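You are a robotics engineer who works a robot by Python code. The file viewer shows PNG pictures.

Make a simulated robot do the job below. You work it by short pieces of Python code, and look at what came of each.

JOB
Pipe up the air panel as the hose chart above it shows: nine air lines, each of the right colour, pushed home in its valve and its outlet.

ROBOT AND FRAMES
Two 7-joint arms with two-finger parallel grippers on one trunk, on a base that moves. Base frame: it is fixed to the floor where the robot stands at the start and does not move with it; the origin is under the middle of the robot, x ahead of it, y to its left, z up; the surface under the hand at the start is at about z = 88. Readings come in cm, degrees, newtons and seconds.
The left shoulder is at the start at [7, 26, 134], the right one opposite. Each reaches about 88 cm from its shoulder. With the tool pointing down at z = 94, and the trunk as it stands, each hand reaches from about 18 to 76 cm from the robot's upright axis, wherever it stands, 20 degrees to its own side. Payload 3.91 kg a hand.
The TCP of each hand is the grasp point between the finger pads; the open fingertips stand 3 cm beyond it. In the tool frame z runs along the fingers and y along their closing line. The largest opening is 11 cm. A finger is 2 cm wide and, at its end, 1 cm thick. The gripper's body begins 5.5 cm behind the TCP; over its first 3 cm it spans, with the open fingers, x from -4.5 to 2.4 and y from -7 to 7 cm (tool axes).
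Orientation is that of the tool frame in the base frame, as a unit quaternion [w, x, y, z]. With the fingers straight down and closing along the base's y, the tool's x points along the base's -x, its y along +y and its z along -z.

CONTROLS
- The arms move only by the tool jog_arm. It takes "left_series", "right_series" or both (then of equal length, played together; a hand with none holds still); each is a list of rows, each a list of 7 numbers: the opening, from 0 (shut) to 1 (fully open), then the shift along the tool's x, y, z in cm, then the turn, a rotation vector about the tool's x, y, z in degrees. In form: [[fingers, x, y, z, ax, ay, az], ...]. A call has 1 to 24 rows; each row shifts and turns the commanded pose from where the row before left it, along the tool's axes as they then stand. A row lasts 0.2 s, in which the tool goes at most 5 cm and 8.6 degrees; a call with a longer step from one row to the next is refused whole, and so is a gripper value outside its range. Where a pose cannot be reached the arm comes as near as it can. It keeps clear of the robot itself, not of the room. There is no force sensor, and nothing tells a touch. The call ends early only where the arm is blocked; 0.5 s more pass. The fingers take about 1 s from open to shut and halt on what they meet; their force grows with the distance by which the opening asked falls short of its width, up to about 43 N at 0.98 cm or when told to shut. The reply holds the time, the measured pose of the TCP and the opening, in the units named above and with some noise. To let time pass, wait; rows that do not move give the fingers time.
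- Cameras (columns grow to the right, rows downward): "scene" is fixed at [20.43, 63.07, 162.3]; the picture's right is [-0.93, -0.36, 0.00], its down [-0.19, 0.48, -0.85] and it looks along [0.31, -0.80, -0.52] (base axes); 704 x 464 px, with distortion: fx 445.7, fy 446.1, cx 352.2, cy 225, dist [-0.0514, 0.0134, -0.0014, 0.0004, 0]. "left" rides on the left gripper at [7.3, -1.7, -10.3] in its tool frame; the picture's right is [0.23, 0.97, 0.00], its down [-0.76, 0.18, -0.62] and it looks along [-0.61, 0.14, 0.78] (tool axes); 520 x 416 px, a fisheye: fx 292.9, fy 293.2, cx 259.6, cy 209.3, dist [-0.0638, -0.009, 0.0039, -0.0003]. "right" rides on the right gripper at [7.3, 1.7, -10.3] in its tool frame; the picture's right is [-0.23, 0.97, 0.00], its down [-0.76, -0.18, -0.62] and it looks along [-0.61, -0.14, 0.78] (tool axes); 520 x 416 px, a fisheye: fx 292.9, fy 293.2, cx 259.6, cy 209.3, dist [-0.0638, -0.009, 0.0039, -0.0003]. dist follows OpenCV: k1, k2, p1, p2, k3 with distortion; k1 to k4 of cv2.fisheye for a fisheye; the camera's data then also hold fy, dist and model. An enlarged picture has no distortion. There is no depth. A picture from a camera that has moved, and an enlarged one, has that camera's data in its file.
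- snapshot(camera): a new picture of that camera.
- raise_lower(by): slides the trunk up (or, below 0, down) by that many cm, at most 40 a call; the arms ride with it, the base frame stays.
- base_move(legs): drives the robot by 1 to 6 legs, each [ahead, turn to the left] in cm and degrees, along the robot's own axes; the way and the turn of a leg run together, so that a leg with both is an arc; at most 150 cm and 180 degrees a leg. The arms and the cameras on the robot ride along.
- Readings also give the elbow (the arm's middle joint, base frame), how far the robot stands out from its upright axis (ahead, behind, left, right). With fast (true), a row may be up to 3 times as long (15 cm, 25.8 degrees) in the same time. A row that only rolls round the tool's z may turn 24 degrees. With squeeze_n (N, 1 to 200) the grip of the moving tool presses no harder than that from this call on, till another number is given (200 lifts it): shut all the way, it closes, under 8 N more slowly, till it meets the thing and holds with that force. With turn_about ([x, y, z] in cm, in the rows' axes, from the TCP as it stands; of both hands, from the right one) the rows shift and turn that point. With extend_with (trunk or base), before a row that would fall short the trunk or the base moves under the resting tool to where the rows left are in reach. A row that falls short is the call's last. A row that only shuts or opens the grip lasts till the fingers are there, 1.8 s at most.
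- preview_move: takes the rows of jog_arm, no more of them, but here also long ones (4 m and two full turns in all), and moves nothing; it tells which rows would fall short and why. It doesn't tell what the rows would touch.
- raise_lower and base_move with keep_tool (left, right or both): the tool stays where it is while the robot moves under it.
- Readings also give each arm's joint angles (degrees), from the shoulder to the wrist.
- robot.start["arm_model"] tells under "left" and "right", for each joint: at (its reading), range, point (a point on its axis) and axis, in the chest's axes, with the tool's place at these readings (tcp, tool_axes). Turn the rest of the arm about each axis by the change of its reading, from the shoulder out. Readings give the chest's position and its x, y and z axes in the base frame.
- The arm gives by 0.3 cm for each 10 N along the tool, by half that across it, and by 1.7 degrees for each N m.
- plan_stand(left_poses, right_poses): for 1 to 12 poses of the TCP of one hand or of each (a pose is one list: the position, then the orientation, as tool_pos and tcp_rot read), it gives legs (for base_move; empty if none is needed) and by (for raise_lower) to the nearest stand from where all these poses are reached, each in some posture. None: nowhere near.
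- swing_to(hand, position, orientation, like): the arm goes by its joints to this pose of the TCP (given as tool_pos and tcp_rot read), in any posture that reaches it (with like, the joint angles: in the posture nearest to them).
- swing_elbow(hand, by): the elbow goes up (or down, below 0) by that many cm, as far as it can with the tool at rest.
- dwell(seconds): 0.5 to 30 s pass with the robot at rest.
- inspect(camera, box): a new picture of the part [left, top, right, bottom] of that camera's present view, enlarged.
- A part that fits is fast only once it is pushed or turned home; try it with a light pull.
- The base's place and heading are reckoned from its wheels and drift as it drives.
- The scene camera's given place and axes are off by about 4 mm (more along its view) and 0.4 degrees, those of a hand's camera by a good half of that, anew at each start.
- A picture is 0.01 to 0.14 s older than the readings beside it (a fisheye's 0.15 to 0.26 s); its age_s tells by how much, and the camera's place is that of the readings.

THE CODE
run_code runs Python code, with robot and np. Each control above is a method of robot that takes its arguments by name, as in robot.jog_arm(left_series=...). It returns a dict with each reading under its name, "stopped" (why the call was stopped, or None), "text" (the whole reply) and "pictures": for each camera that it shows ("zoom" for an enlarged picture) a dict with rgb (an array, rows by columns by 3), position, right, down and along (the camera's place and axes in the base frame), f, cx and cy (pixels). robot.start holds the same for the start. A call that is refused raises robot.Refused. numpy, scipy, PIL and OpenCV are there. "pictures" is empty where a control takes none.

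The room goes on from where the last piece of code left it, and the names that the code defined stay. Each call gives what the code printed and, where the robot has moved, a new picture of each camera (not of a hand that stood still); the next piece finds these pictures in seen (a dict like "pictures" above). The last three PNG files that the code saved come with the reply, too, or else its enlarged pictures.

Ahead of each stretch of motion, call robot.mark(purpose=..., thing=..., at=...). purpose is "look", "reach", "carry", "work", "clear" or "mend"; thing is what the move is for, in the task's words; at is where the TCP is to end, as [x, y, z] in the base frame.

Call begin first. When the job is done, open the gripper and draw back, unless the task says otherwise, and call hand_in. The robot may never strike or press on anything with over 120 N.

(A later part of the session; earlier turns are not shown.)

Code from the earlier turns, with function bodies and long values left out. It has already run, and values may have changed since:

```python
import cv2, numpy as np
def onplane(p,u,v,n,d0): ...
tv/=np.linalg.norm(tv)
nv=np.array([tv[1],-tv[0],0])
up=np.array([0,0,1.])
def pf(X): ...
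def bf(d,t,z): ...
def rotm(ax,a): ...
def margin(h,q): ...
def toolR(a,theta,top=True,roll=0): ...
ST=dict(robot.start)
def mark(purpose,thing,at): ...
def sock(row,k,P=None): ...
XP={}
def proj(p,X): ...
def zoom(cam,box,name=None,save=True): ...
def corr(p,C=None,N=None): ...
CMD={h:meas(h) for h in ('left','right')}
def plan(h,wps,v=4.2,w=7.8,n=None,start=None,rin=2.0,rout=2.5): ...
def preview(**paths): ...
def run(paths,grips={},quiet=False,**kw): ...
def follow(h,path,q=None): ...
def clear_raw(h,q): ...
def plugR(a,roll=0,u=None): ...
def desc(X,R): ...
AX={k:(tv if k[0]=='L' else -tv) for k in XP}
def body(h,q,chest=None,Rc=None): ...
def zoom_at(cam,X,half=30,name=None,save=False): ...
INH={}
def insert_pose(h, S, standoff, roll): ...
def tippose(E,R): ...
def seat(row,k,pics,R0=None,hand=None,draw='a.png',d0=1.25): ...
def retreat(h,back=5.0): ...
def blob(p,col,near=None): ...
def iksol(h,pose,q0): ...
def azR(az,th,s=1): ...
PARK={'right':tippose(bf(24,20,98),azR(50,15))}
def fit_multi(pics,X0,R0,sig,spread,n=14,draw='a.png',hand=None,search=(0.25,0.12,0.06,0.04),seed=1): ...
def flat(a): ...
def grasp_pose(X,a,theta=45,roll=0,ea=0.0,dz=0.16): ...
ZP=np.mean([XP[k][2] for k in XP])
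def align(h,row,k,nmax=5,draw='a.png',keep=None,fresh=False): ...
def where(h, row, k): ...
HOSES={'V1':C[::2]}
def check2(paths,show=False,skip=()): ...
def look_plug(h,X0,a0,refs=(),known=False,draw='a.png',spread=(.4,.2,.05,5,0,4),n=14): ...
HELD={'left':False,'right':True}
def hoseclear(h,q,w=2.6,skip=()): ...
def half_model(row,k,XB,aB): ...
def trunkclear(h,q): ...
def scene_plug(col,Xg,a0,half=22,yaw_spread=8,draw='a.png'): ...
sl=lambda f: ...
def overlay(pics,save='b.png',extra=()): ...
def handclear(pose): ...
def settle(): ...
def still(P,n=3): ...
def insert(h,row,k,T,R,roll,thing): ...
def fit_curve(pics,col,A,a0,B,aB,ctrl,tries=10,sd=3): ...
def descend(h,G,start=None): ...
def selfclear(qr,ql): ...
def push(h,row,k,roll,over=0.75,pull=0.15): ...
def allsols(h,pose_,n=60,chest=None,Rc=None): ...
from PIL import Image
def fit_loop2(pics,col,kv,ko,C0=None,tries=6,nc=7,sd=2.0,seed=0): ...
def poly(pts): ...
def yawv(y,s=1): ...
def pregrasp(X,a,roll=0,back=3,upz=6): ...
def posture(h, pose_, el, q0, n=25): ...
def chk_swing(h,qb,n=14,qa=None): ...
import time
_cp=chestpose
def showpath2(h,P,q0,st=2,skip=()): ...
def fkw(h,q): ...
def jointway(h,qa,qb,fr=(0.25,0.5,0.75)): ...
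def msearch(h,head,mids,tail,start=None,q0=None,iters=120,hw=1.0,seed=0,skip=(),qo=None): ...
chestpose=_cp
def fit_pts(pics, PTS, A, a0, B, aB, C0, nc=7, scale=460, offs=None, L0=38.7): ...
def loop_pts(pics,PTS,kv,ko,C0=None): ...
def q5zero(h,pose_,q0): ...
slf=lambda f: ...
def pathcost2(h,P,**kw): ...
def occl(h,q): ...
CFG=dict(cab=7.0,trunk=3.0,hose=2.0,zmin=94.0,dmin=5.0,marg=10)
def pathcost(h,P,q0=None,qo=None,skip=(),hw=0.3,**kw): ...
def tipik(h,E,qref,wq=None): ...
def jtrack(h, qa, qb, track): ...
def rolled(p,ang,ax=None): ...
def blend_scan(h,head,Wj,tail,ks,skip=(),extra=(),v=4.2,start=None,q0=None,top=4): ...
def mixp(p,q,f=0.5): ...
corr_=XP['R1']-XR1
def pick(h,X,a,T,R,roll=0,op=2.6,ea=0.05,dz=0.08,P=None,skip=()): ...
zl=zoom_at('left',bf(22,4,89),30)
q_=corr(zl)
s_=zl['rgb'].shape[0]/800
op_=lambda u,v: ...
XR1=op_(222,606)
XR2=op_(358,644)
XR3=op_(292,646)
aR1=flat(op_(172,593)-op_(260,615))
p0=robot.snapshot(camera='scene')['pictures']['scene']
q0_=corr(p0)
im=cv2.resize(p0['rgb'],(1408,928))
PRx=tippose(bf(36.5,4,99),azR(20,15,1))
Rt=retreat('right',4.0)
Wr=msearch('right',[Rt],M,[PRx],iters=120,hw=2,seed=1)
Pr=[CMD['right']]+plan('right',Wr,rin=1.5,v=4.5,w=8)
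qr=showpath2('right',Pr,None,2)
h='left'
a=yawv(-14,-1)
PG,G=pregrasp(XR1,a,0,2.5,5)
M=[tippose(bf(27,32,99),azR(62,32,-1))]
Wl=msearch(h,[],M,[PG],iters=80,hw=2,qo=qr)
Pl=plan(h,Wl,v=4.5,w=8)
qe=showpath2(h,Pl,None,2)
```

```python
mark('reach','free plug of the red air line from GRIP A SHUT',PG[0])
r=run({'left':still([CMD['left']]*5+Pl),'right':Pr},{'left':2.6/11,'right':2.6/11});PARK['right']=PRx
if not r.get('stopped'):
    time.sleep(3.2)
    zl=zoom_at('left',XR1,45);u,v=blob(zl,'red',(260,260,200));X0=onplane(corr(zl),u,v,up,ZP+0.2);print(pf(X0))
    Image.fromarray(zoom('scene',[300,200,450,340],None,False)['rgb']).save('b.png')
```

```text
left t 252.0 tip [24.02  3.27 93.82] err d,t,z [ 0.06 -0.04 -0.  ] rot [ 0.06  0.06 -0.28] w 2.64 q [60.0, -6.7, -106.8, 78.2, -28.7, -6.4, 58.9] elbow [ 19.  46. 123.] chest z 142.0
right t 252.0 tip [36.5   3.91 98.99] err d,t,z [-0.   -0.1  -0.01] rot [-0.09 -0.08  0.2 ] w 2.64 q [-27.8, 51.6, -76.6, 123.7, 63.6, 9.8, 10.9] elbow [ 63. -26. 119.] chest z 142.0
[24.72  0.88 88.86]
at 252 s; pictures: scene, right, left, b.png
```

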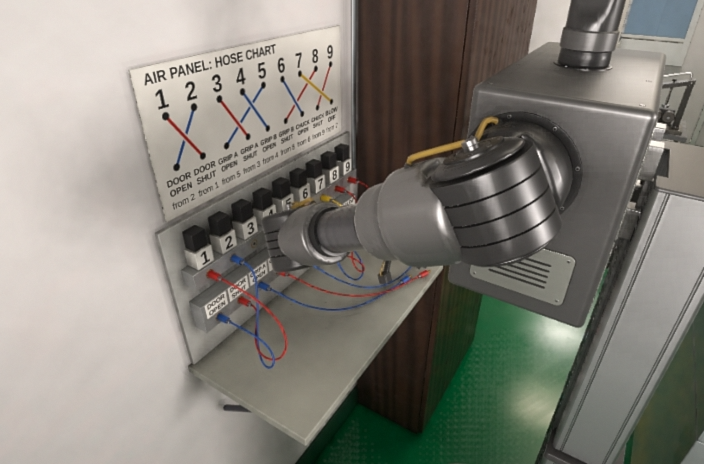

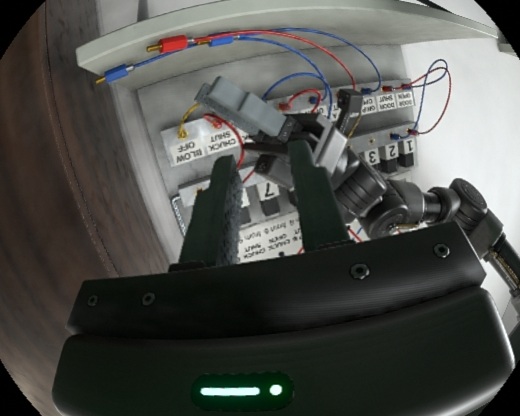

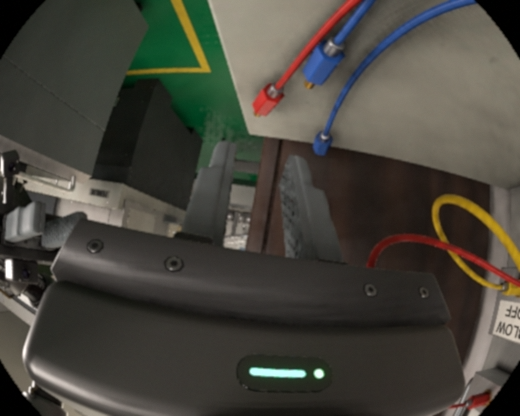

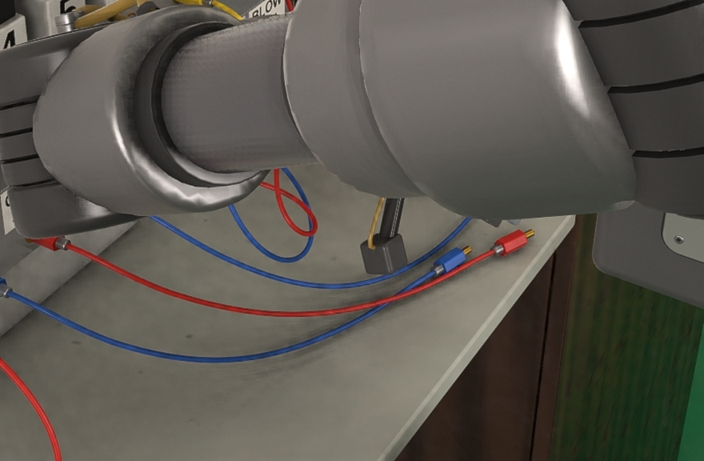

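```python
XR1,RR1,_=scene_plug('red',X0,yawv(-22,-1),half=8,draw=None)
XR2,RR2,_=scene_plug('blue',XR2,yawv(-15,-1),half=7,draw='c.png')
XP['R2']=XR2;AX['R2']=flat(RR2[:,0]);XP['R1']=XR1;AX['R1']=flat(RR1[:,0])
X,Rp,T,R=look_plug(h,XR1,RR1[:,0],refs=('R2',),known=True)
seat('O',4,[zoom_at('right',sock('O',4)-nv*1.5,20)],draw=None) if False else None
```

```text
blob [24.68  0.89 88.66] fit [24.58  1.23 88.65] yaw(from +t toward the panel) -157.8 pitch 0.9 roll 2.5 83 80
blob [21.51  5.82 88.66] fit [21.43  6.11 88.64] yaw(from +t toward the panel) -166.5 pitch -0.5 roll 4.6 83 63
refs 0 2 nu [-0.05  0.06 -0.09  0.02 -0.   -0.02] worst 0.3 | plug [24.58  1.23 88.65] yaw(from +t toward the panel) -158.2 pitch -0.3 roll -2.8 66 64 | tool-cmd [ 0.09  0.05 -0.05]
at 252 s; pictures: b.png, c.png, a.png
```

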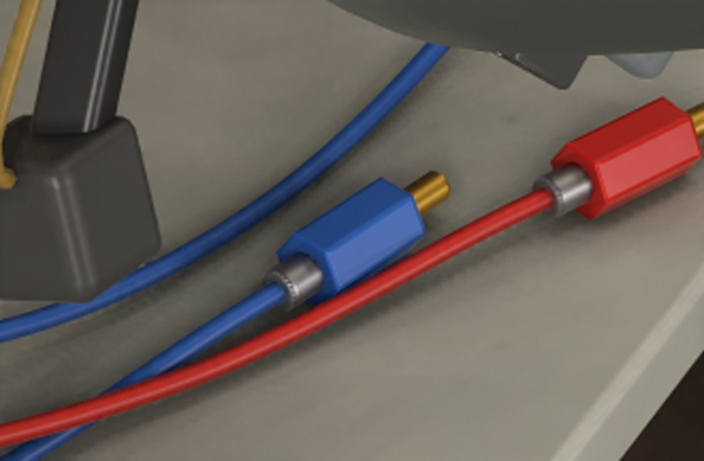

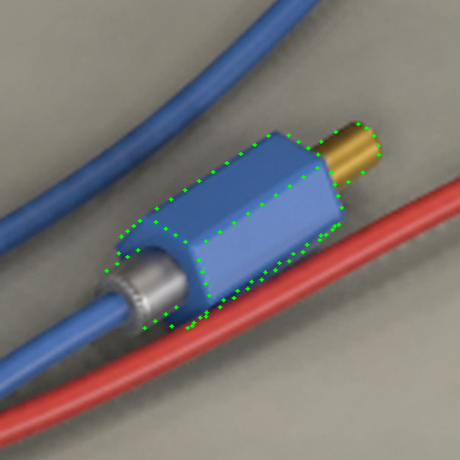

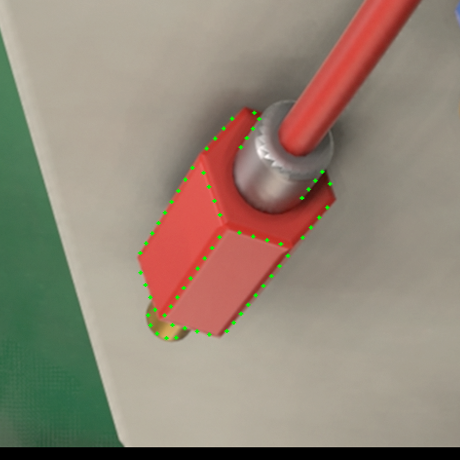

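```python
ok=pick(h,X,yawv(-15,-1),T,R,op=2.6,skip=('O4',));print(ok)
if ok:
    for k_ in (3,5,4):
        for roll_ in (-10,-20,-30,-40):
            I=insert_pose(h,sock('V',k_),1.0,roll_);q=q5zero(h,I,[10,10,-20,120,0,-85,30])
            print(k_,roll_,q.round(0),pf(body(h,q)[5][1]).round(0),round(trunkclear(h,q),1),round(margin(h,q)),hoseclear(h,q,skip=('O4',)))
```

```text
left 5 rows {'cab': 15.3, 'panel': 12.1, 'shelf': 3.3, 'trunk': 12.4, 'margin': 10.6, 'err': 0.0} hose (0.9, 'hand', 'V9@d18') row 2 end q [  55.  -12. -110.   64.  -25.   -1.   53.] elbow [ 22.  42. 120.]
arm to arm 9.0 | every row is in reach
left t 254.1 tip [24.57  1.15 88.86] err d,t,z [0.12 0.04 0.07] rot [-0.21  0.11 -0.07] w 1.33 q [54.6, -12.1, -109.5, 64.8, -25.6, -1.4, 52.2] elbow [ 22.  42. 120.] chest z 142.0
in hand: centre from fingertip (along,side,up) [ 0.09 -0.01 -0.16] rot(roll,pitch,yaw) [-4.78 -0.43 -0.99] 42 40
True
3 -10 [ 21.  13. -38. 124.  -0. -93.  48.] [ 35.  60. 108.] 10.8 20 (3.9, 'finger', 'V2@d3')
3 -20 [  9.  -5. -16. 125.   0. -87.  26.] [ 42.  49. 105.] 2.9 18 (3.6, 'finger', 'V2@d4')
3 -30 [  8. -38.  15. 125.  -0. -86. -12.] [ 44.  31. 112.] -6.1 -15 (3.3, 'finger', 'V2@d4')
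3 -40 [ 33. -58.  58. 124.   0. -91. -40.] [ 38.  23. 124.] -3.1 -35 (2.9, 'finger', 'V2@d4')
5 -10 [ 38.   7. -62. 111.  -0. -96.  71.] [ 27.  55. 113.] 11.7 19 (3.9, 'finger', 'V6@d4')
5 -20 [ 31.   8. -55. 114.  -0. -88.  71.] [ 30.  56. 111.] 10.2 27 (3.9, 'finger', 'V6@d4')
5 -30 [ 22.   4. -44. 116.   0. -79.  64.] [ 35.  54. 108.] 6.7 27 (4.0, 'finger', 'V6@d4')
5 -40 [  2. -27. -12. 116.  -0. -72.  19.] [ 47.  35. 109.] -2.5 -4 (4.2, 'finger', 'V6@d4')
4 -10 [ 31.  12. -53. 118.  -0. -95.  62.] [ 30.  59. 111.] 12.2 20 (9.4, 'hand', 'V2@d5')
4 -20 [ 21.   8. -40. 120.   0. -87.  54.] [ 35.  56. 107.] 8.3 24 (8.1, 'hand', 'V2@d5')
4 -30 [  6. -13. -17. 121.  -0. -80.  28.] [ 44.  44. 106.] 0.4 10 (6.6, 'hand', 'V2@d5')
4 -40 [ 13. -57.  31. 121.   0. -80. -26.] [ 44.  22. 121.] -7.7 -34 (5.2, 'hand', 'V2@d5')
at 254 s; pictures: scene, left, a.png
```

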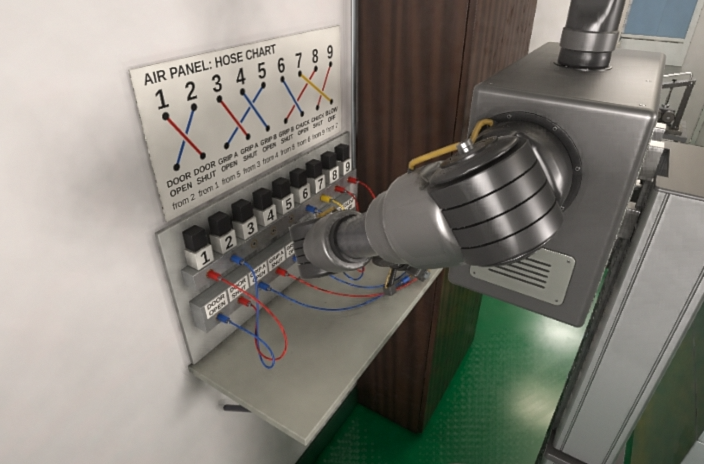

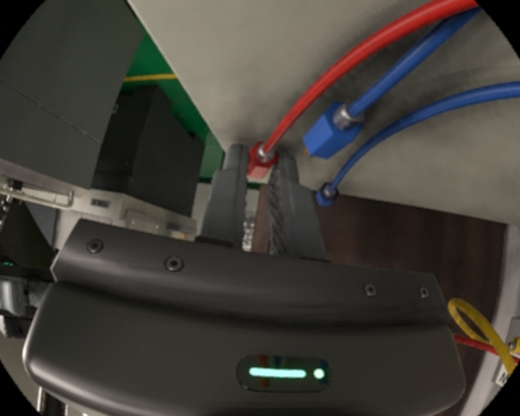

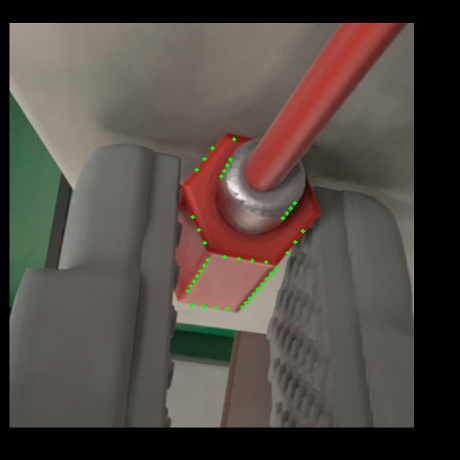

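```python
roll=-11;I0=insert_pose(h,sock('V',3),2.5,roll);Iin=insert_pose(h,sock('V',3),-1.8,roll)
T0,R0=CMD[h];E0=T0+3*R0[:,2]
Hd=tippose(E0+3.5*up+1.2*tv-0.3*nv,rotm(up,np.radians(5))@R0)
qa=follow(h,plan(h,[Hd]))[-1][0];qb=q5zero(h,I0,[21,13,-38,124,0,-93,48])
Wj=jtrack(h,qa,qb,[(23.5,9,99,.22),(19,20,106.5,.52),(11.5,31,110.5,.82)])
Wc=blend_scan(h,[Hd],Wj,[I0],(-6,-3,0,3,6,9),skip=('O4',),extra=[Iin])
Pc=plan(h,Wc,v=4.4);showpath2(h,Pc+[Iin],None,1,skip=('O4',));print(check2({h:Pc+[Iin]},skip=('O4',)))
```

```text
[(3.1, 9.0, 9.0, 44.0, 56.0, -26.0), (3.9, 9.0, 6.0, 44.0, 56.0, -31.0), (5.2, 9.0, 3.0, 44.0, 56.0, -37.0), (8.8, 6.0, 9.0, 44.0, 55.0, -47.0)]
0 tip [25.  2. 90.] [  55.  -10. -108.   71.  -26.   -6.   55.] el [ 21.  44. 120.] cab 15.9 pan 13.6 sh 4.9 tr 13.0 m 13 e 0.00 (1.5, 'plug', 'O3')
1 tip [24.  4. 93.] [  57.   -5. -107.   84.  -25.  -18.   58.] el [ 20.  47. 121.] cab 17.9 pan 12.3 sh 8.0 tr 14.7 m 18 e 0.00 (3.1, 'hand', 'V9@d17')
2 tip [24.  6. 96.] [  59.   -0. -107.   96.  -23.  -31.   58.] el [ 19.  50. 122.] cab 20.5 pan 11.4 sh 10.6 tr 12.3 m 23 e 0.00 (5.1, 'finger', 'V9@d18')
3 tip [23.  9. 98.] [  60.    3. -107.  105.  -21.  -42.   59.] el [ 19.  52. 122.] cab 22.9 pan 11.1 sh 12.7 tr 10.2 m 26 e 0.00 (5.3, 'finger', 'V9@d18')
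4 tip [ 23.  11. 100.] [  59.    5. -106.  111.  -20.  -52.   63.] el [ 19.  54. 122.] cab 24.6 pan 11.2 sh 14.1 tr 8.6 m 28 e 0.00 (5.5, 'plug', 'V9')
5 tip [ 22.  12. 101.] [  59.    7. -105.  115.  -21.  -60.   68.] el [ 19.  55. 122.] cab 26.0 pan 11.5 sh 15.4 tr 7.5 m 29 e 0.00 (6.1, 'plug', 'V9')
6 tip [ 21.  14. 103.] [  57.    8. -101.  118.  -27.  -68.   75.] el [ 20.  55. 121.] cab 27.1 pan 12.0 sh 16.5 tr 6.5 m 26 e 0.00 (6.1, 'finger', 'V6@d17')
7 tip [ 21.  16. 104.] [ 50.   8. -91. 120. -40. -75.  83.] el [ 22.  56. 118.] cab 28.0 pan 14.4 sh 17.7 tr 5.8 m 24 e 0.00 (5.4, 'finger', 'V6@d16')
8 tip [ 20.  17. 105.] [ 35.   7. -72. 122. -55. -83.  81.] el [ 28.  55. 112.] cab 28.8 pan 20.8 sh 15.9 tr 5.4 m 22 e 0.00 (4.9, 'finger', 'V6@d15')
9 tip [ 19.  19. 106.] [ 26.   6. -61. 124. -56. -89.  75.] el [ 33.  54. 109.] cab 29.8 pan 20.6 sh 13.8 tr 5.3 m 20 e 0.00 (4.8, 'finger', 'V6@d14')
10 tip [ 18.  21. 107.] [ 22.   5. -56. 126. -52. -94.  72.] el [ 35.  54. 107.] cab 31.0 pan 20.1 sh 13.5 tr 5.2 m 18 e 0.00 (3.5, 'plug', 'V6')
11 tip [ 16.  24. 108.] [ 19.   5. -51. 128. -49. -98.  70.] el [ 37.  54. 107.] cab 32.5 pan 19.3 sh 13.5 tr 4.8 m 16 e 0.00 (3.4, 'plug', 'V6')
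12 tip [ 14.  26. 109.] [ 18.   5. -46. 130. -45. -99.  68.] el [ 37.  54. 107.] cab 34.5 pan 18.0 sh 13.6 tr 4.9 m 14 e 0.00 (5.3, 'plug', 'V6')
13 tip [ 12.  29. 110.] [  17.    5.  -41.  130.  -41. -100.   66.] el [ 38.  55. 106.] cab 36.7 pan 16.2 sh 13.7 tr 5.4 m 14 e 0.00 (8.0, 'finger', 'V6@d11')
14 tip [ 10.  32. 110.] [ 16.   5. -35. 130. -36. -99.  64.] el [ 38.  55. 106.] cab 39.0 pan 13.9 sh 13.8 tr 6.1 m 14 e 0.00 (10.3, 'finger', 'V6@d11')
15 tip [  8.  35. 110.] [ 15.   5. -29. 129. -31. -96.  61.] el [ 39.  55. 106.] cab 41.6 pan 11.2 sh 13.9 tr 6.8 m 15 e 0.00 (7.0, 'finger', 'V2@d5')
16 tip [  6.  37. 110.] [ 14.   4. -24. 127. -28. -94.  58.] el [ 39.  55. 106.] cab 43.3 pan 9.3 sh 14.0 tr 6.5 m 17 e 0.00 (4.8, 'finger', 'V2@d4')
17 tip [  5.  37. 110.] [ 14.   3. -22. 126. -26. -94.  56.] el [ 39.  54. 106.] cab 44.1 pan 8.6 sh 14.0 tr 6.2 m 18 e 0.00 (3.9, 'finger', 'V2@d4')
18 tip [  1.  37. 110.] [ 18.   2. -20. 119. -26. -90.  54.] el [ 36.  53. 107.] cab 44.1 pan 4.3 sh 13.5 tr 5.9 m 25 e 0.00 (3.9, 'finger', 'V2@d3')
left 19 rows {'cab': 15.9, 'panel': 4.3, 'shelf': 4.9, 'trunk': 4.8, 'margin': 13.2, 'err': 0.0} hose (1.5, 'plug', 'O3') row 1 end q [ 18.   2. -20. 119. -26. -90.  54.] elbow [ 36.  53. 107.]
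arm to arm 8.6 | every row is in reach
True
at 254 s; pictures: scene
```

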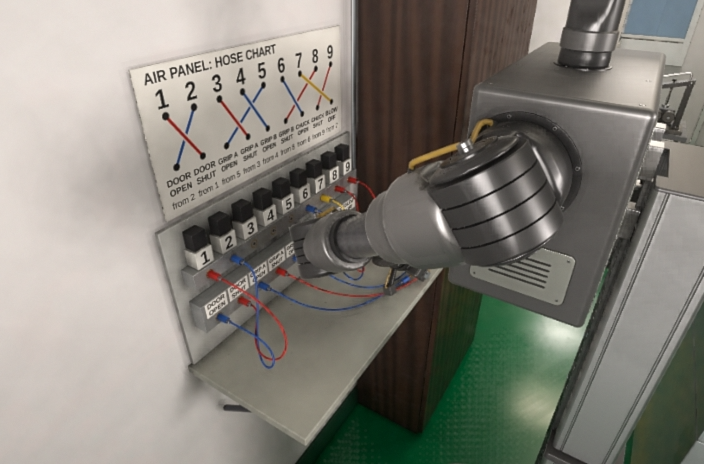

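```python
mark('carry','red air line from GRIP A SHUT to valve 3',I0[0]);r=run({h:still(Pc)})
if not r.get('stopped'):
    time.sleep(3.2);T,R,e=align(h,'V',3)
```

```text
left t 258.4 tip [  5.1   37.26 110.  ] err d,t,z [ 0.06 -0.03 -0.15] rot [-0.03 -0.06  0.34] w 1.33 q [13.9, 3.6, -22.2, 126.0, -26.9, -93.3, 56.7] elbow [ 39.  54. 106.] chest z 142.0
in hand: centre from fingertip (along,side,up) [-0.12 -0.01 -0.1 ] rot(roll,pitch,yaw) [ 0.   -0.53 -0.85] 43 43
['V4 0.91', 'V5 0.92', 'target n=29 off(+0.01,-0.04)'] nu [-0.07 -0.01 -0.07 -0.13  0.04  0.02] worst 0.7
tip-socket (d,t,z) [ 2.84 -0.03 -0.14] axis err (t,z) deg [-0.1   0.18]
at 258 s; pictures: scene, left, a.png
```

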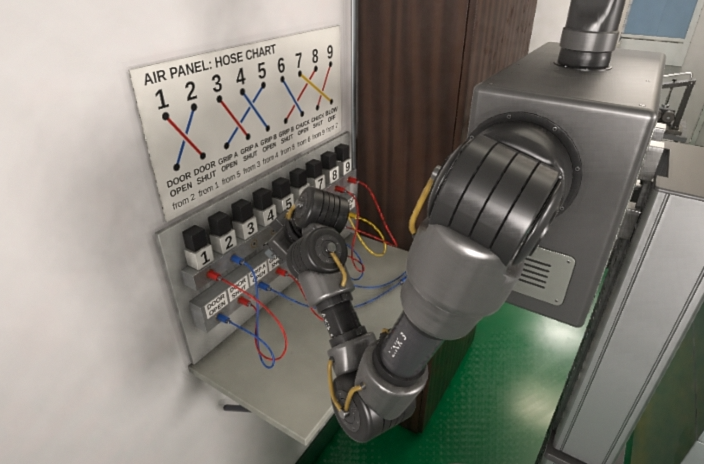

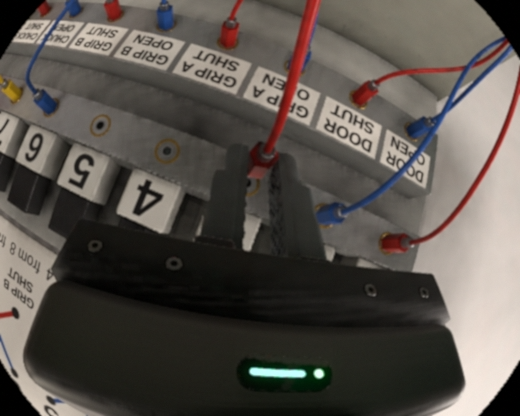

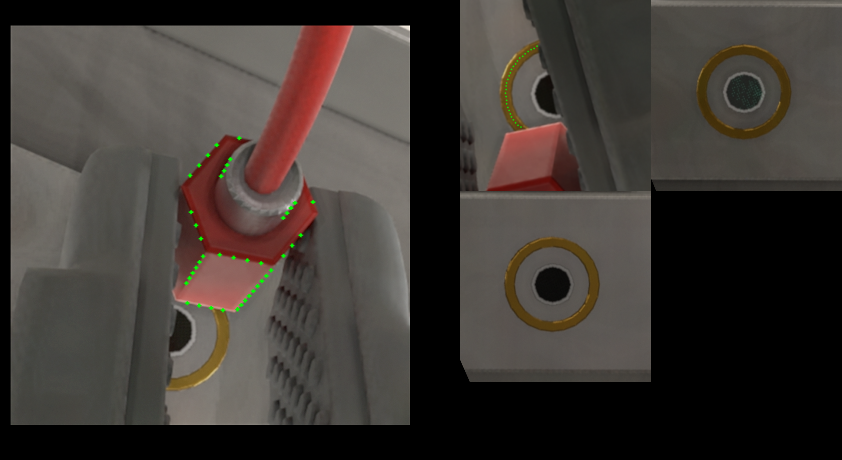

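```python
T,R,e=align(h,'V',3);T,R,e=align(h,'V',3)
```

```text
in hand: centre from fingertip (along,side,up) [-0.15 -0.02 -0.09] rot(roll,pitch,yaw) [ 0.03 -0.47 -0.88] 43 43
['V4 0.91', 'V5 0.92', 'target n=29 off(+0.01,-0.04)'] nu [-0.07 -0.01 -0.07 -0.13  0.04  0.02] worst 0.7
tip-socket (d,t,z) [ 2.87 -0.03 -0.13] axis err (t,z) deg [-0.15  0.14]
in hand: centre from fingertip (along,side,up) [-0.16 -0.02 -0.09] rot(roll,pitch,yaw) [ 0.05 -0.45 -0.9 ] 43 43
['V4 0.91', 'V5 0.92', 'target n=29 off(+0.01,-0.04)'] nu [-0.08 -0.01 -0.07 -0.13  0.04  0.02] worst 0.7
tip-socket (d,t,z) [ 2.88 -0.03 -0.13] axis err (t,z) deg [-0.16  0.12]
at 258 s; pictures: a.png
```

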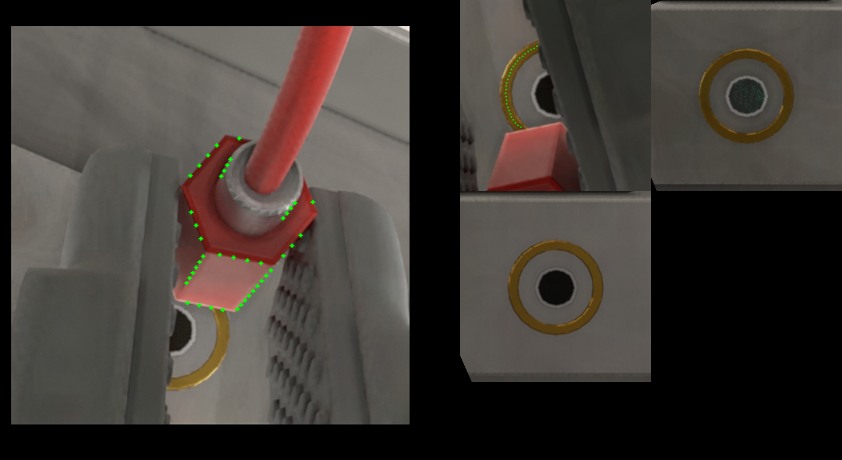

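```python
ok=insert(h,'V',3,T,R,roll,'red air line into valve 3');print(ok)
time.sleep(2)
x,ri=INH[h];T1,R1,e,z=where(h,'V',3)
seat('V',3,[zoom_at('scene',sock('V',3)-nv*1.5,12)],R0=R1@ri,hand=(T1,R1,ST[h+'_width']+0.14),draw='b.png')
ps=zoom('scene',[230,200,440,380],None,False);pr2=zoom('right',[70,0,430,180],None,False);pics=[ps,pr2];overlay(pics,'c.png')
```

```text
left t 260.1 tip [  1.95  37.27 110.21] err d,t,z [ 0.27 -0.07 -0.04] rot [-0.28  0.52 -0.07] w 1.33 q [17.1, 1.3, -19.5, 120.3, -25.7, -91.8, 53.2] elbow [ 37.  53. 106.] chest z 142.0
  tip-socket if no slip [-0.3  -0.    0.01] from 3 sockets
left t 262.0 tip [  0.94  37.28 110.15] err d,t,z [-0.11 -0.07 -0.17] rot [-0.16 -0.08 -0.05] w 1.33 q [18.1, 2.1, -20.1, 119.1, -25.5, -90.7, 54.1] elbow [ 37.  54. 107.] chest z 141.95
  tip-socket if no slip [-1.24  0.02  0.  ] from 3 sockets
  slip along -0.01 43 43 gap 0.02 gap by ring (0.05, 25)
True
  tip-socket if no slip [-1.24  0.02  0.  ] from 3 sockets
V 3 gap of hex to face 0.017 off [ 0.01 -0.01] 1 1 0.4
at 262 s; pictures: scene, left, a.png, b.png, c.png
```

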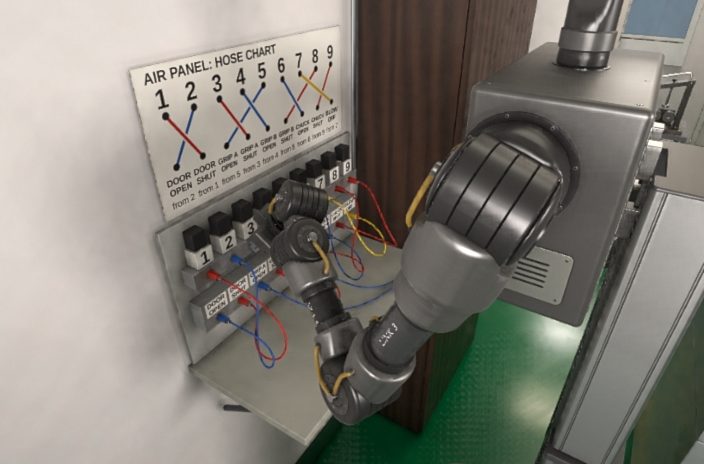

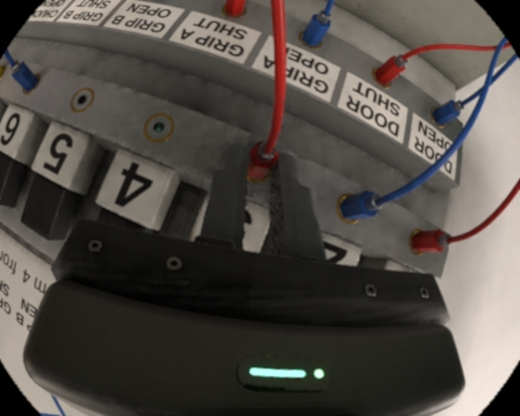

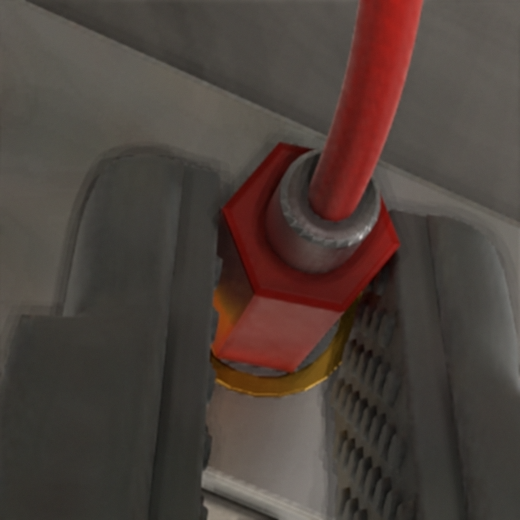

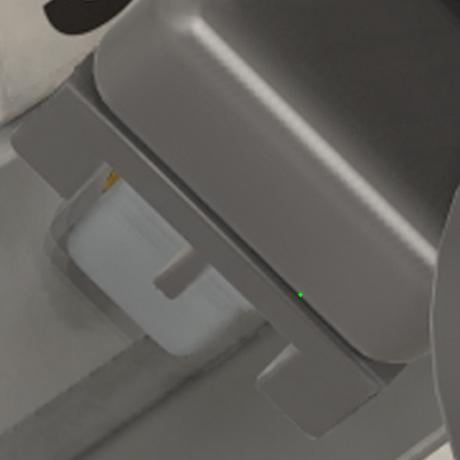

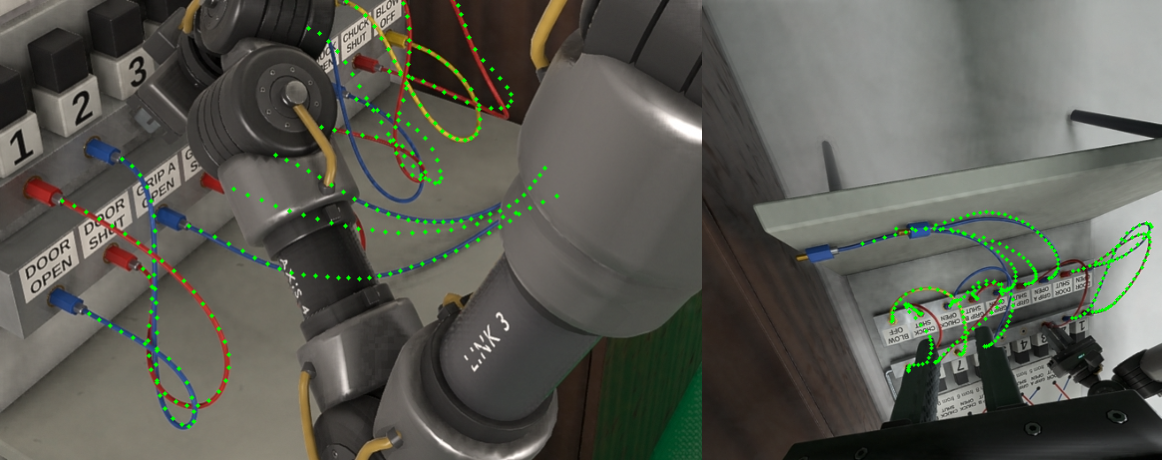

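```python
HELD[h]=False;HOSES.pop('O4')
pr2=zoom_at('right',bf(10,28,101),70);ps=zoom('scene',[265,205,385,320],None,False);pl2=zoom('left',[100,0,400,200],None,False)
pics=[ps,pr2,pl2];overlay(pics)
```

```text
at 262 s; pictures: b.png
```

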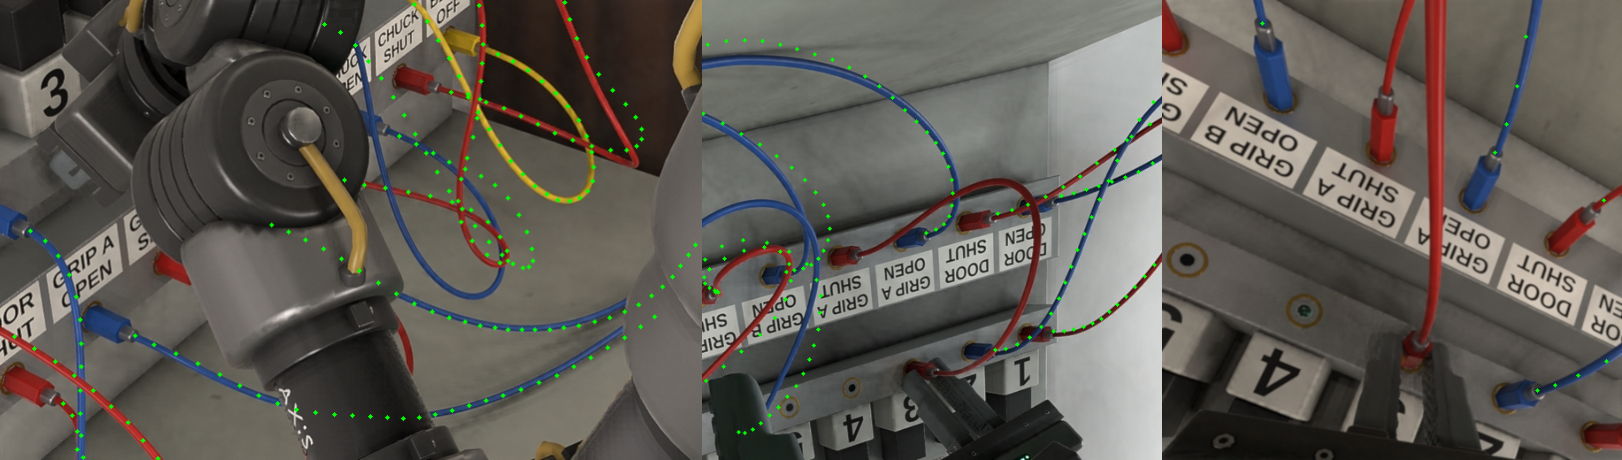

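```python
HOSES['V3']=loop_pts(pics,[[(403,325),(410,350),(408,370)],[(960,372),(1000,350),(1028,300),(1038,245),(1030,198),(1008,180),(965,190),(925,220),(885,246)],[(1430,300),(1436,220),(1436,120),(1435,10),(1393,60),(1408,5)]],3,4)
HOSES['V6']=loop_pts(pics,[[(362,60),(372,130),(390,200),(420,260),(455,292),(480,297),(500,275),(498,230),(470,185),(420,148)],[(772,405),(795,350),(815,285),(810,230),(790,207),(755,202),(715,215)]],6,7,HOSES['V6'])
overlay(pics)
zr=zoom_at('right',XR3,22);u,v=blob(zr,'blue',(260,260,200));X0=onplane(corr(zr),u,v,up,ZP)
XR3,RR3,i=fit_multi([zr],np.r_[XR3[:2],ZP],plugR(yawv(0,-1)),(.8,.8,.04,10,.5,10),(.4,.4,.02,5,0,8),n=20,draw='a.png');print(desc(XR3,RR3),i['n'],i['inl'])
chest0,Rc0=chestpose()
for dz in (0,-5,-10):
    ch=chest0+up*dz;chestpose=lambda ch=ch:(ch,Rc0)
    for k_,X_,yaws in (('R2',XR2,(-5,5)),('R3',XR3,(10,20))):
        for yaw in yaws:
            G_=grasp_pose(X_,yawv(yaw,-1));s=allsols('left',G_,n=60)
            if not s: print(k_,yaw,'none');continue
            q,_=iksol('left',G_,np.array(s[0][3],float));print(dz,k_,yaw,s[0],hoseclear('left',q,skip=('O3','O5')))
chestpose=_cp
```

```text
0.2 [[3, 37, 110], [7, 37, 110], [11, 35, 109], [14, 34, 107], [17, 33, 105], [19, 33, 101], [17, 33, 98], [14, 34, 96], [10, 33, 97], [7, 32, 99]]
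0.24 [[3, 19, 110], [7, 19, 109], [8, 21, 106], [10, 22, 102], [12, 22, 99], [14, 21, 96], [15, 18, 94], [13, 14, 95], [10, 13, 97], [7, 12, 98]]
[20.2  -4.94 88.72] yaw(from +t toward the panel) -178.5 pitch 0.3 roll -1.7 87 81
0 R2 -5 (np.float64(11.1), 20.4, 22, [45, -1, -90, 74, -34, -15, 43], [24, 49, 115]) (0.0, 'hand', 'V8@d15')
0 R2 5 (np.float64(11.8), 20.4, 24, [44, 1, -94, 79, -25, -24, 50], [25, 50, 114]) (1.5, 'hand', 'V8@d16')
0 R3 10 (np.float64(2.5), 9.3, 5, [42, -18, -92, 55, -23, -22, 48], [28, 38, 116]) (-1.2, 'hand', 'V9@d17')
0 R3 20 (np.float64(2.7), 9.0, 5, [39, -18, -93, 59, -16, -32, 52], [29, 39, 114]) (0.1, 'hand', 'V9@d18')
-5 R2 -5 (np.float64(11.8), 20.4, 24, [49, 1, -89, 83, -38, -19, 51], [22, 50, 112]) (0.0, 'hand', 'V8@d15')
-5 R2 5 (np.float64(12.4), 20.4, 25, [43, 2, -84, 87, -36, -31, 52], [25, 51, 109]) (1.0, 'fore', 'V3@d17')
-5 R3 10 (np.float64(3.4), 9.3, 7, [38, -16, -78, 65, -31, -34, 42], [29, 40, 109]) (-1.2, 'hand', 'V9@d17')
-5 R3 20 (np.float64(3.6), 9.0, 7, [40, -16, -87, 69, -22, -40, 54], [28, 40, 110]) (0.1, 'hand', 'V9@d18')
-10 R2 -5 (np.float64(12.0), 20.4, 24, [58, 1, -94, 91, -38, -19, 63], [19, 51, 112]) (-0.1, 'fore', 'V3@d15')
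-10 R2 5 (np.float64(11.7), 20.4, 23, [40, 0, -71, 94, -50, -38, 55], [26, 50, 103]) (-0.3, 'fore', 'V3@d18')
-10 R3 10 (np.float64(3.8), 9.3, 8, [46, -15, -81, 73, -37, -36, 57], [25, 40, 107]) (-1.2, 'hand', 'V9@d17')
-10 R3 20 (np.float64(3.7), 9.0, 7, [45, -16, -84, 76, -31, -45, 63], [26, 40, 107]) (0.1, 'hand', 'V9@d18')
at 262 s; pictures: b.png, a.png
```

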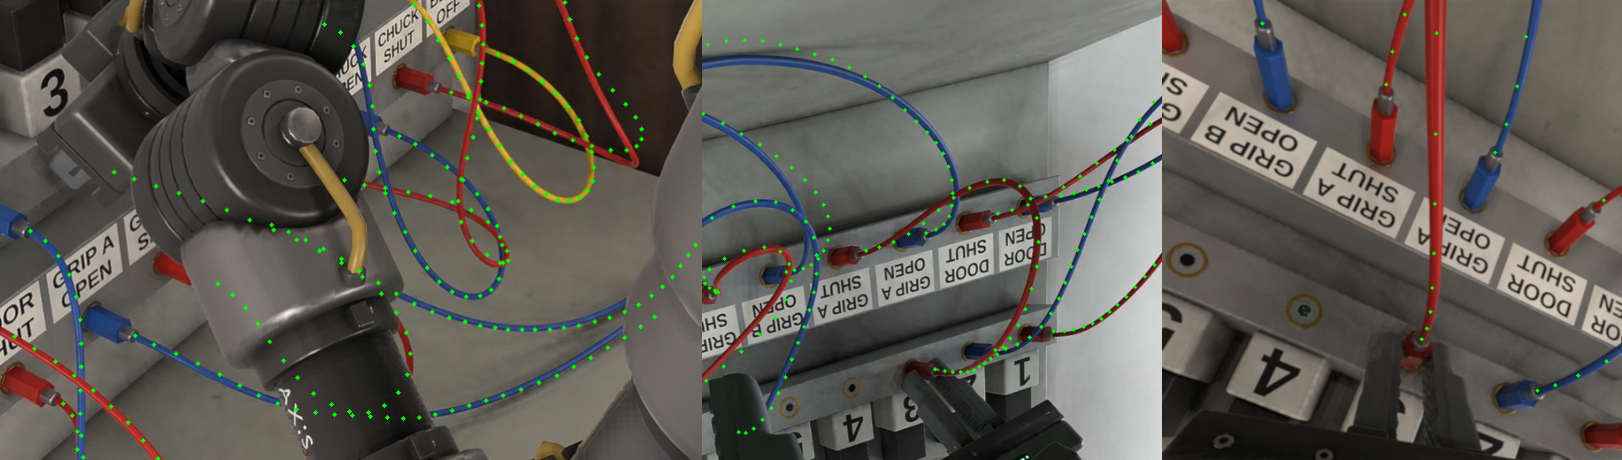

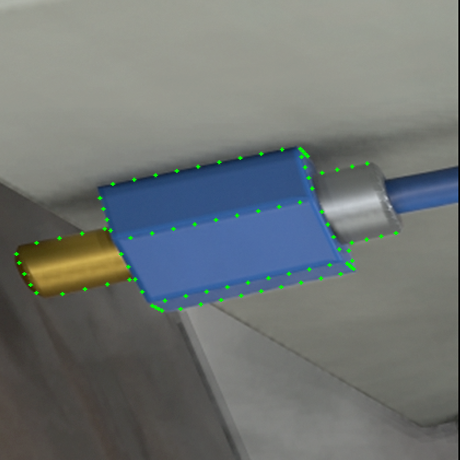

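```python
a=yawv(17,-1);PG,G=pregrasp(XR3,a,0,2,4.5);PG=(PG[0]-0.8*nv,PG[1])
Rt=retreat(h,4.5);qa=follow(h,plan(h,[Rt]))[-1][0]
qb=posture(h,PG,np.array([28,43,114]),[41,-13,-92,70,-20,-34,56],n=10);print(qb.round(0),hoseclear(h,qb))
Wj=jtrack(h,qa,qb,[(9,30,112,.15),(17,20,108,.42),(23,8,100,.72)])
W=blend_scan(h,[Rt],Wj,[PG],(-6,-3,0,3,6,9))
P=plan(h,W,rin=1.5,v=4.4);qe=showpath2(h,P,None,1);showpath2(h,descend(h,G,PG),qe,2,skip=('O5',));print(check2({h:P+descend(h,G,PG)}))
```

```text
[ 39. -12. -87.  74. -24. -40.  53.] (0.5, 'hand', 'V9@d18')
[(7.0, 9.0, 9.0, 41.0, 52.0, -20.0), (7.4, 6.0, 9.0, 41.0, 52.0, -20.0), (7.5, 9.0, 6.0, 41.0, 52.0, -21.0), (8.2, 6.0, 6.0, 41.0, 52.0, -22.0)]
0 tip [  3.  38. 112.] [ 16.  -2. -17. 124. -25. -95.  49.] el [ 38.  51. 106.] cab 44.4 pan 6.5 sh 13.7 tr 4.1 m 20 e 0.00 (1.1, 'finger', 'V3@d3')
1 tip [  6.  35. 113.] [  16.   -2.  -22.  128.  -28. -100.   50.] el [ 38.  51. 106.] cab 42.1 pan 9.7 sh 13.7 tr 3.8 m 15 e 0.00 (1.9, 'finger', 'V3@d6')
2 tip [  8.  32. 112.] [  17.   -1.  -30.  128.  -33. -102.   57.] el [ 38.  51. 106.] cab 38.6 pan 11.8 sh 13.6 tr 4.1 m 13 e 0.00 (2.5, 'finger', 'V3@d8')
3 tip [ 11.  28. 111.] [  17.   -1.  -36.  128.  -37. -103.   60.] el [ 38.  51. 107.] cab 35.4 pan 13.9 sh 13.7 tr 3.6 m 12 e 0.00 (4.6, 'finger', 'V3@d12')
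4 tip [ 13.  25. 110.] [  17.   -2.  -41.  126.  -39. -103.   62.] el [ 38.  50. 106.] cab 32.5 pan 16.2 sh 13.8 tr 2.9 m 12 e 0.00 (6.6, 'finger', 'V6@d8')
5 tip [ 16.  21. 108.] [  17.   -3.  -47.  124.  -42. -102.   63.] el [ 38.  49. 106.] cab 29.6 pan 18.3 sh 14.0 tr 2.3 m 13 e 0.00 (6.8, 'finger', 'V6@d8')
6 tip [ 18.  18. 107.] [  18.   -4.  -52.  120.  -45. -100.   66.] el [ 38.  48. 107.] cab 26.8 pan 19.8 sh 13.9 tr 2.0 m 15 e 0.00 (6.8, 'finger', 'V8@d12')
7 tip [ 20.  15. 104.] [ 21.  -4. -59. 115. -48. -96.  71.] el [ 36.  48. 108.] cab 24.1 pan 21.1 sh 13.8 tr 2.2 m 19 e 0.00 (6.1, 'finger', 'V8@d12')
8 tip [ 21.  11. 102.] [ 28.  -5. -68. 108. -50. -89.  77.] el [ 33.  47. 109.] cab 21.5 pan 22.0 sh 14.4 tr 3.4 m 18 e 0.00 (6.6, 'finger', 'V9@d17')
9 tip [ 22.   7. 100.] [ 38.  -6. -81. 101. -47. -78.  84.] el [ 28.  46. 113.] cab 18.8 pan 19.9 sh 16.6 tr 5.3 m 17 e 0.00 (4.3, 'finger', 'V9@d17')
10 tip [22.  4. 97.] [ 49.  -9. -95.  94. -36. -63.  86.] el [ 23.  44. 117.] cab 16.2 pan 15.7 sh 13.7 tr 6.8 m 14 e 0.00 (2.2, 'finger', 'V9@d18')
11 tip [22.  0. 95.] [  52.  -11. -102.   85.  -26.  -48.   80.] el [ 23.  43. 119.] cab 13.6 pan 14.9 sh 10.8 tr 9.3 m 12 e 0.00 (2.8, 'finger', 'V9@d17')
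12 tip [22. -2. 94.] [  52.  -13. -104.   78.  -21.  -38.   76.] el [ 23.  41. 119.] cab 11.8 pan 15.2 sh 8.7 tr 11.4 m 10 e 0.00 (1.0, 'hand', 'V9@d17')
13 tip [22. -3. 93.] [  52.  -15. -105.   74.  -20.  -34.   74.] el [ 23.  41. 119.] cab 11.0 pan 15.5 sh 7.9 tr 11.1 m 8 e 0.00 (0.5, 'hand', 'V9@d18')
0 tip [21. -3. 93.] [  52.  -15. -105.   72.  -20.  -33.   73.] el [ 24.  40. 119.] cab 10.7 pan 15.8 sh 7.3 tr 10.8 m 8 e 0.00 (0.3, 'hand', 'V9@d18')
2 tip [20. -5. 90.] [  50.  -19. -107.   62.  -17.  -27.   70.] el [ 25.  38. 119.] cab 9.4 pan 17.2 sh 4.7 tr 9.3 m 4 e 0.00 (-0.2, 'hand', 'V9@d18')
4 tip [20. -5. 89.] [  48.  -20. -108.   58.  -15.  -25.   69.] el [ 26.  38. 118.] cab 9.1 pan 17.1 sh 3.4 tr 8.6 m 3 e 0.00 (-0.3, 'hand', 'V9@d18')
left 19 rows {'cab': 9.1, 'panel': 6.5, 'shelf': 3.4, 'trunk': 2.0, 'margin': 3.4, 'err': 0.0} hose (-0.3, 'hand', 'V9@d18') row 18 end q [  48.  -20. -108.   58.  -15.  -25.   69.] elbow [ 26.  38. 118.]
arm to arm 5.9 | left hand would fall short: row 17, 18, 19 (row 17: the arm would meet the robot's body; short by 0.7 cm and 0.0 degrees; the last pose is in reach with the trunk moved by -5.0 cm; with extend_with the robot looks for a place from which the rows are in reach)
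False
at 262 s; pictures: scene
```

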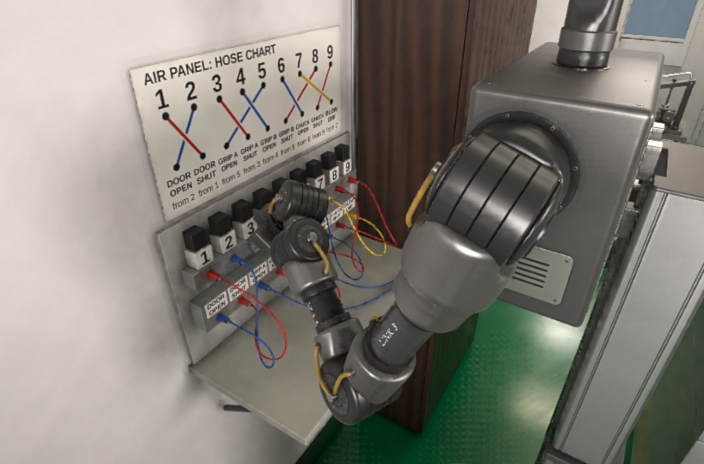

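```python
def shifted(p,dz): return (p[0]+dz*up,p[1])
for DZ in (6,8):
    PGh=shifted(PG,DZ);Gh=shifted(G,DZ)
    qb=posture(h,PGh,np.array([27,43,114]),[41,-13,-92,80,-20,-40,56],n=10)
    Wj=jtrack(h,qa,qb,[(9,30,112,.15),(16,20,109,.42),(22,8,104.5,.72)])
    W=blend_scan(h,[Rt],Wj,[PGh],(0,3,6,9,12))
    P=plan(h,W,rin=1.5,v=4.4);qe=showpath2(h,P,None,3)
    Pd=descend(h,Gh,PGh);print(preview(left=P+Pd+[(Gh[0]-0.8*tv,Gh[1])]))
    ch=chest0-up*DZ;chestpose=lambda ch=ch:(ch,Rc0)
    showpath2(h,[PG]+descend(h,G,PG),qe,2,skip=('O5',));print(clear_raw('right',np.array(ST['right_joint angles'])),selfclear(np.array(ST['right_joint angles']),qe))
    chestpose=_cp
```

```text
[(3.9, 12.0, 12.0, 42.0, 52.0, -32.0), (4.0, 9.0, 12.0, 42.0, 52.0, -32.0), (4.2, 6.0, 12.0, 42.0, 52.0, -32.0), (4.4, 12.0, 9.0, 42.0, 52.0, -33.0)]
0 tip [  3.  38. 112.] [ 16.  -2. -17. 124. -25. -95.  49.] el [ 38.  51. 106.] cab 44.4 pan 6.4 sh 13.6 tr 4.1 m 20 e 0.00 (1.0, 'finger', 'V3@d3')
3 tip [ 10.  28. 111.] [  19.    0.  -38.  127.  -39. -104.   63.] el [ 36.  51. 107.] cab 35.4 pan 13.8 sh 13.5 tr 4.5 m 11 e 0.00 (4.6, 'finger', 'V3@d11')
6 tip [ 17.  18. 108.] [  21.   -4.  -55.  120.  -47. -101.   69.] el [ 36.  48. 108.] cab 26.6 pan 19.4 sh 13.7 tr 2.6 m 14 e 0.00 (7.4, 'finger', 'V6@d8')
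9 tip [ 21.   7. 104.] [ 37.  -7. -76. 106. -52. -82.  81.] el [ 28.  46. 113.] cab 19.1 pan 20.4 sh 17.0 tr 5.2 m 16 e 0.00 (5.1, 'finger', 'V9@d16')
12 tip [ 22.  -2. 100.] [ 52. -12. -92.  85. -33. -45.  76.] el [ 23.  42. 119.] cab 11.8 pan 14.9 sh 14.5 tr 10.8 m 11 e 0.00 (3.8, 'finger', 'V9@d18')
13 tip [22. -3. 99.] [ 52. -13. -92.  82. -32. -42.  74.] el [ 23.  42. 119.] cab 11.0 pan 15.1 sh 13.9 tr 11.6 m 10 e 0.00 (3.0, 'hand', 'V9@d17')
every row is in reach
0 tip [22. -3. 93.] [ 52. -13. -92.  82. -32. -42.  74.] el [ 23.  42. 113.] cab 11.0 pan 15.1 sh 7.9 tr 11.6 m 10 e 0.00 (0.5, 'hand', 'V9@d18')
2 tip [21. -4. 91.] [ 51. -15. -94.  76. -29. -38.  71.] el [ 23.  40. 113.] cab 9.8 pan 15.7 sh 6.0 tr 10.9 m 8 e 0.00 (-0.0, 'hand', 'V9@d18')
4 tip [20. -5. 89.] [ 50. -16. -96.  71. -25. -35.  68.] el [ 24.  40. 113.] cab 9.2 pan 16.5 sh 3.8 tr 10.1 m 7 e 0.00 (-0.3, 'hand', 'V9@d18')
5 tip [20. -5. 89.] [ 50. -16. -97.  70. -24. -34.  68.] el [ 24.  39. 113.] cab 9.1 pan 16.7 sh 3.4 tr 10.0 m 7 e 0.00 (-0.3, 'hand', 'V9@d18')
{'cabinet': 18.05956795633183, 'wall': 45.37124215333433, 'panel': 42.272264888787994, 'shelf': 16.88656578383659} 8.497759317307072
[(4.7, 12.0, 12.0, 42.0, 52.0, -38.0), (4.7, 9.0, 12.0, 42.0, 52.0, -38.0), (4.9, 6.0, 12.0, 42.0, 52.0, -38.0), (5.2, 12.0, 9.0, 42.0, 52.0, -39.0)]
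0 tip [  3.  38. 112.] [ 16.  -2. -17. 124. -25. -95.  49.] el [ 38.  51. 106.] cab 44.4 pan 6.4 sh 13.6 tr 4.1 m 20 e 0.00 (1.0, 'finger', 'V3@d3')
3 tip [ 10.  28. 111.] [  19.    0.  -38.  127.  -39. -104.   63.] el [ 36.  51. 107.] cab 35.4 pan 13.8 sh 13.5 tr 4.5 m 11 e 0.00 (4.5, 'finger', 'V3@d11')
6 tip [ 17.  18. 108.] [  21.   -4.  -54.  121.  -47. -101.   69.] el [ 36.  48. 108.] cab 26.7 pan 19.4 sh 13.7 tr 2.6 m 14 e 0.00 (7.3, 'finger', 'V6@d8')
9 tip [ 21.   7. 104.] [ 35.  -7. -73. 107. -52. -83.  79.] el [ 29.  46. 112.] cab 19.1 pan 21.3 sh 16.4 tr 5.2 m 16 e 0.00 (5.3, 'finger', 'V9@d16')
12 tip [ 22.  -2. 102.] [ 48. -12. -85.  87. -38. -49.  73.] el [ 24.  42. 118.] cab 11.9 pan 16.0 sh 16.3 tr 10.6 m 11 e 0.00 (4.6, 'finger', 'V9@d17')
13 tip [ 22.  -3. 101.] [ 49. -13. -85.  85. -38. -45.  71.] el [ 24.  42. 118.] cab 11.0 pan 16.0 sh 15.9 tr 10.6 m 10 e 0.00 (4.3, 'hand', 'V9@d16')
every row is in reach
0 tip [22. -3. 93.] [ 49. -13. -85.  85. -38. -45.  71.] el [ 24.  42. 110.] cab 11.0 pan 16.0 sh 7.9 tr 10.6 m 10 e 0.00 (0.5, 'hand', 'V9@d18')
2 tip [21. -4. 91.] [ 48. -14. -87.  79. -33. -42.  68.] el [ 24.  41. 110.] cab 9.8 pan 16.5 sh 6.0 tr 10.1 m 9 e 0.00 (-0.0, 'hand', 'V9@d18')
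4 tip [20. -5. 89.] [ 47. -16. -89.  74. -29. -39.  65.] el [ 25.  40. 110.] cab 9.2 pan 17.1 sh 3.8 tr 9.5 m 7 e 0.00 (-0.3, 'hand', 'V9@d18')
5 tip [20. -5. 89.] [ 47. -16. -90.  73. -29. -38.  64.] el [ 25.  40. 110.] cab 9.1 pan 17.1 sh 3.4 tr 9.4 m 7 e 0.00 (-0.3, 'hand', 'V9@d18')
{'cabinet': 18.05956795633183, 'wall': 45.37124215333433, 'panel': 42.330415861089094, 'shelf': 16.177510966330978} 9.675089512126501
at 262 s; pictures: scene
```

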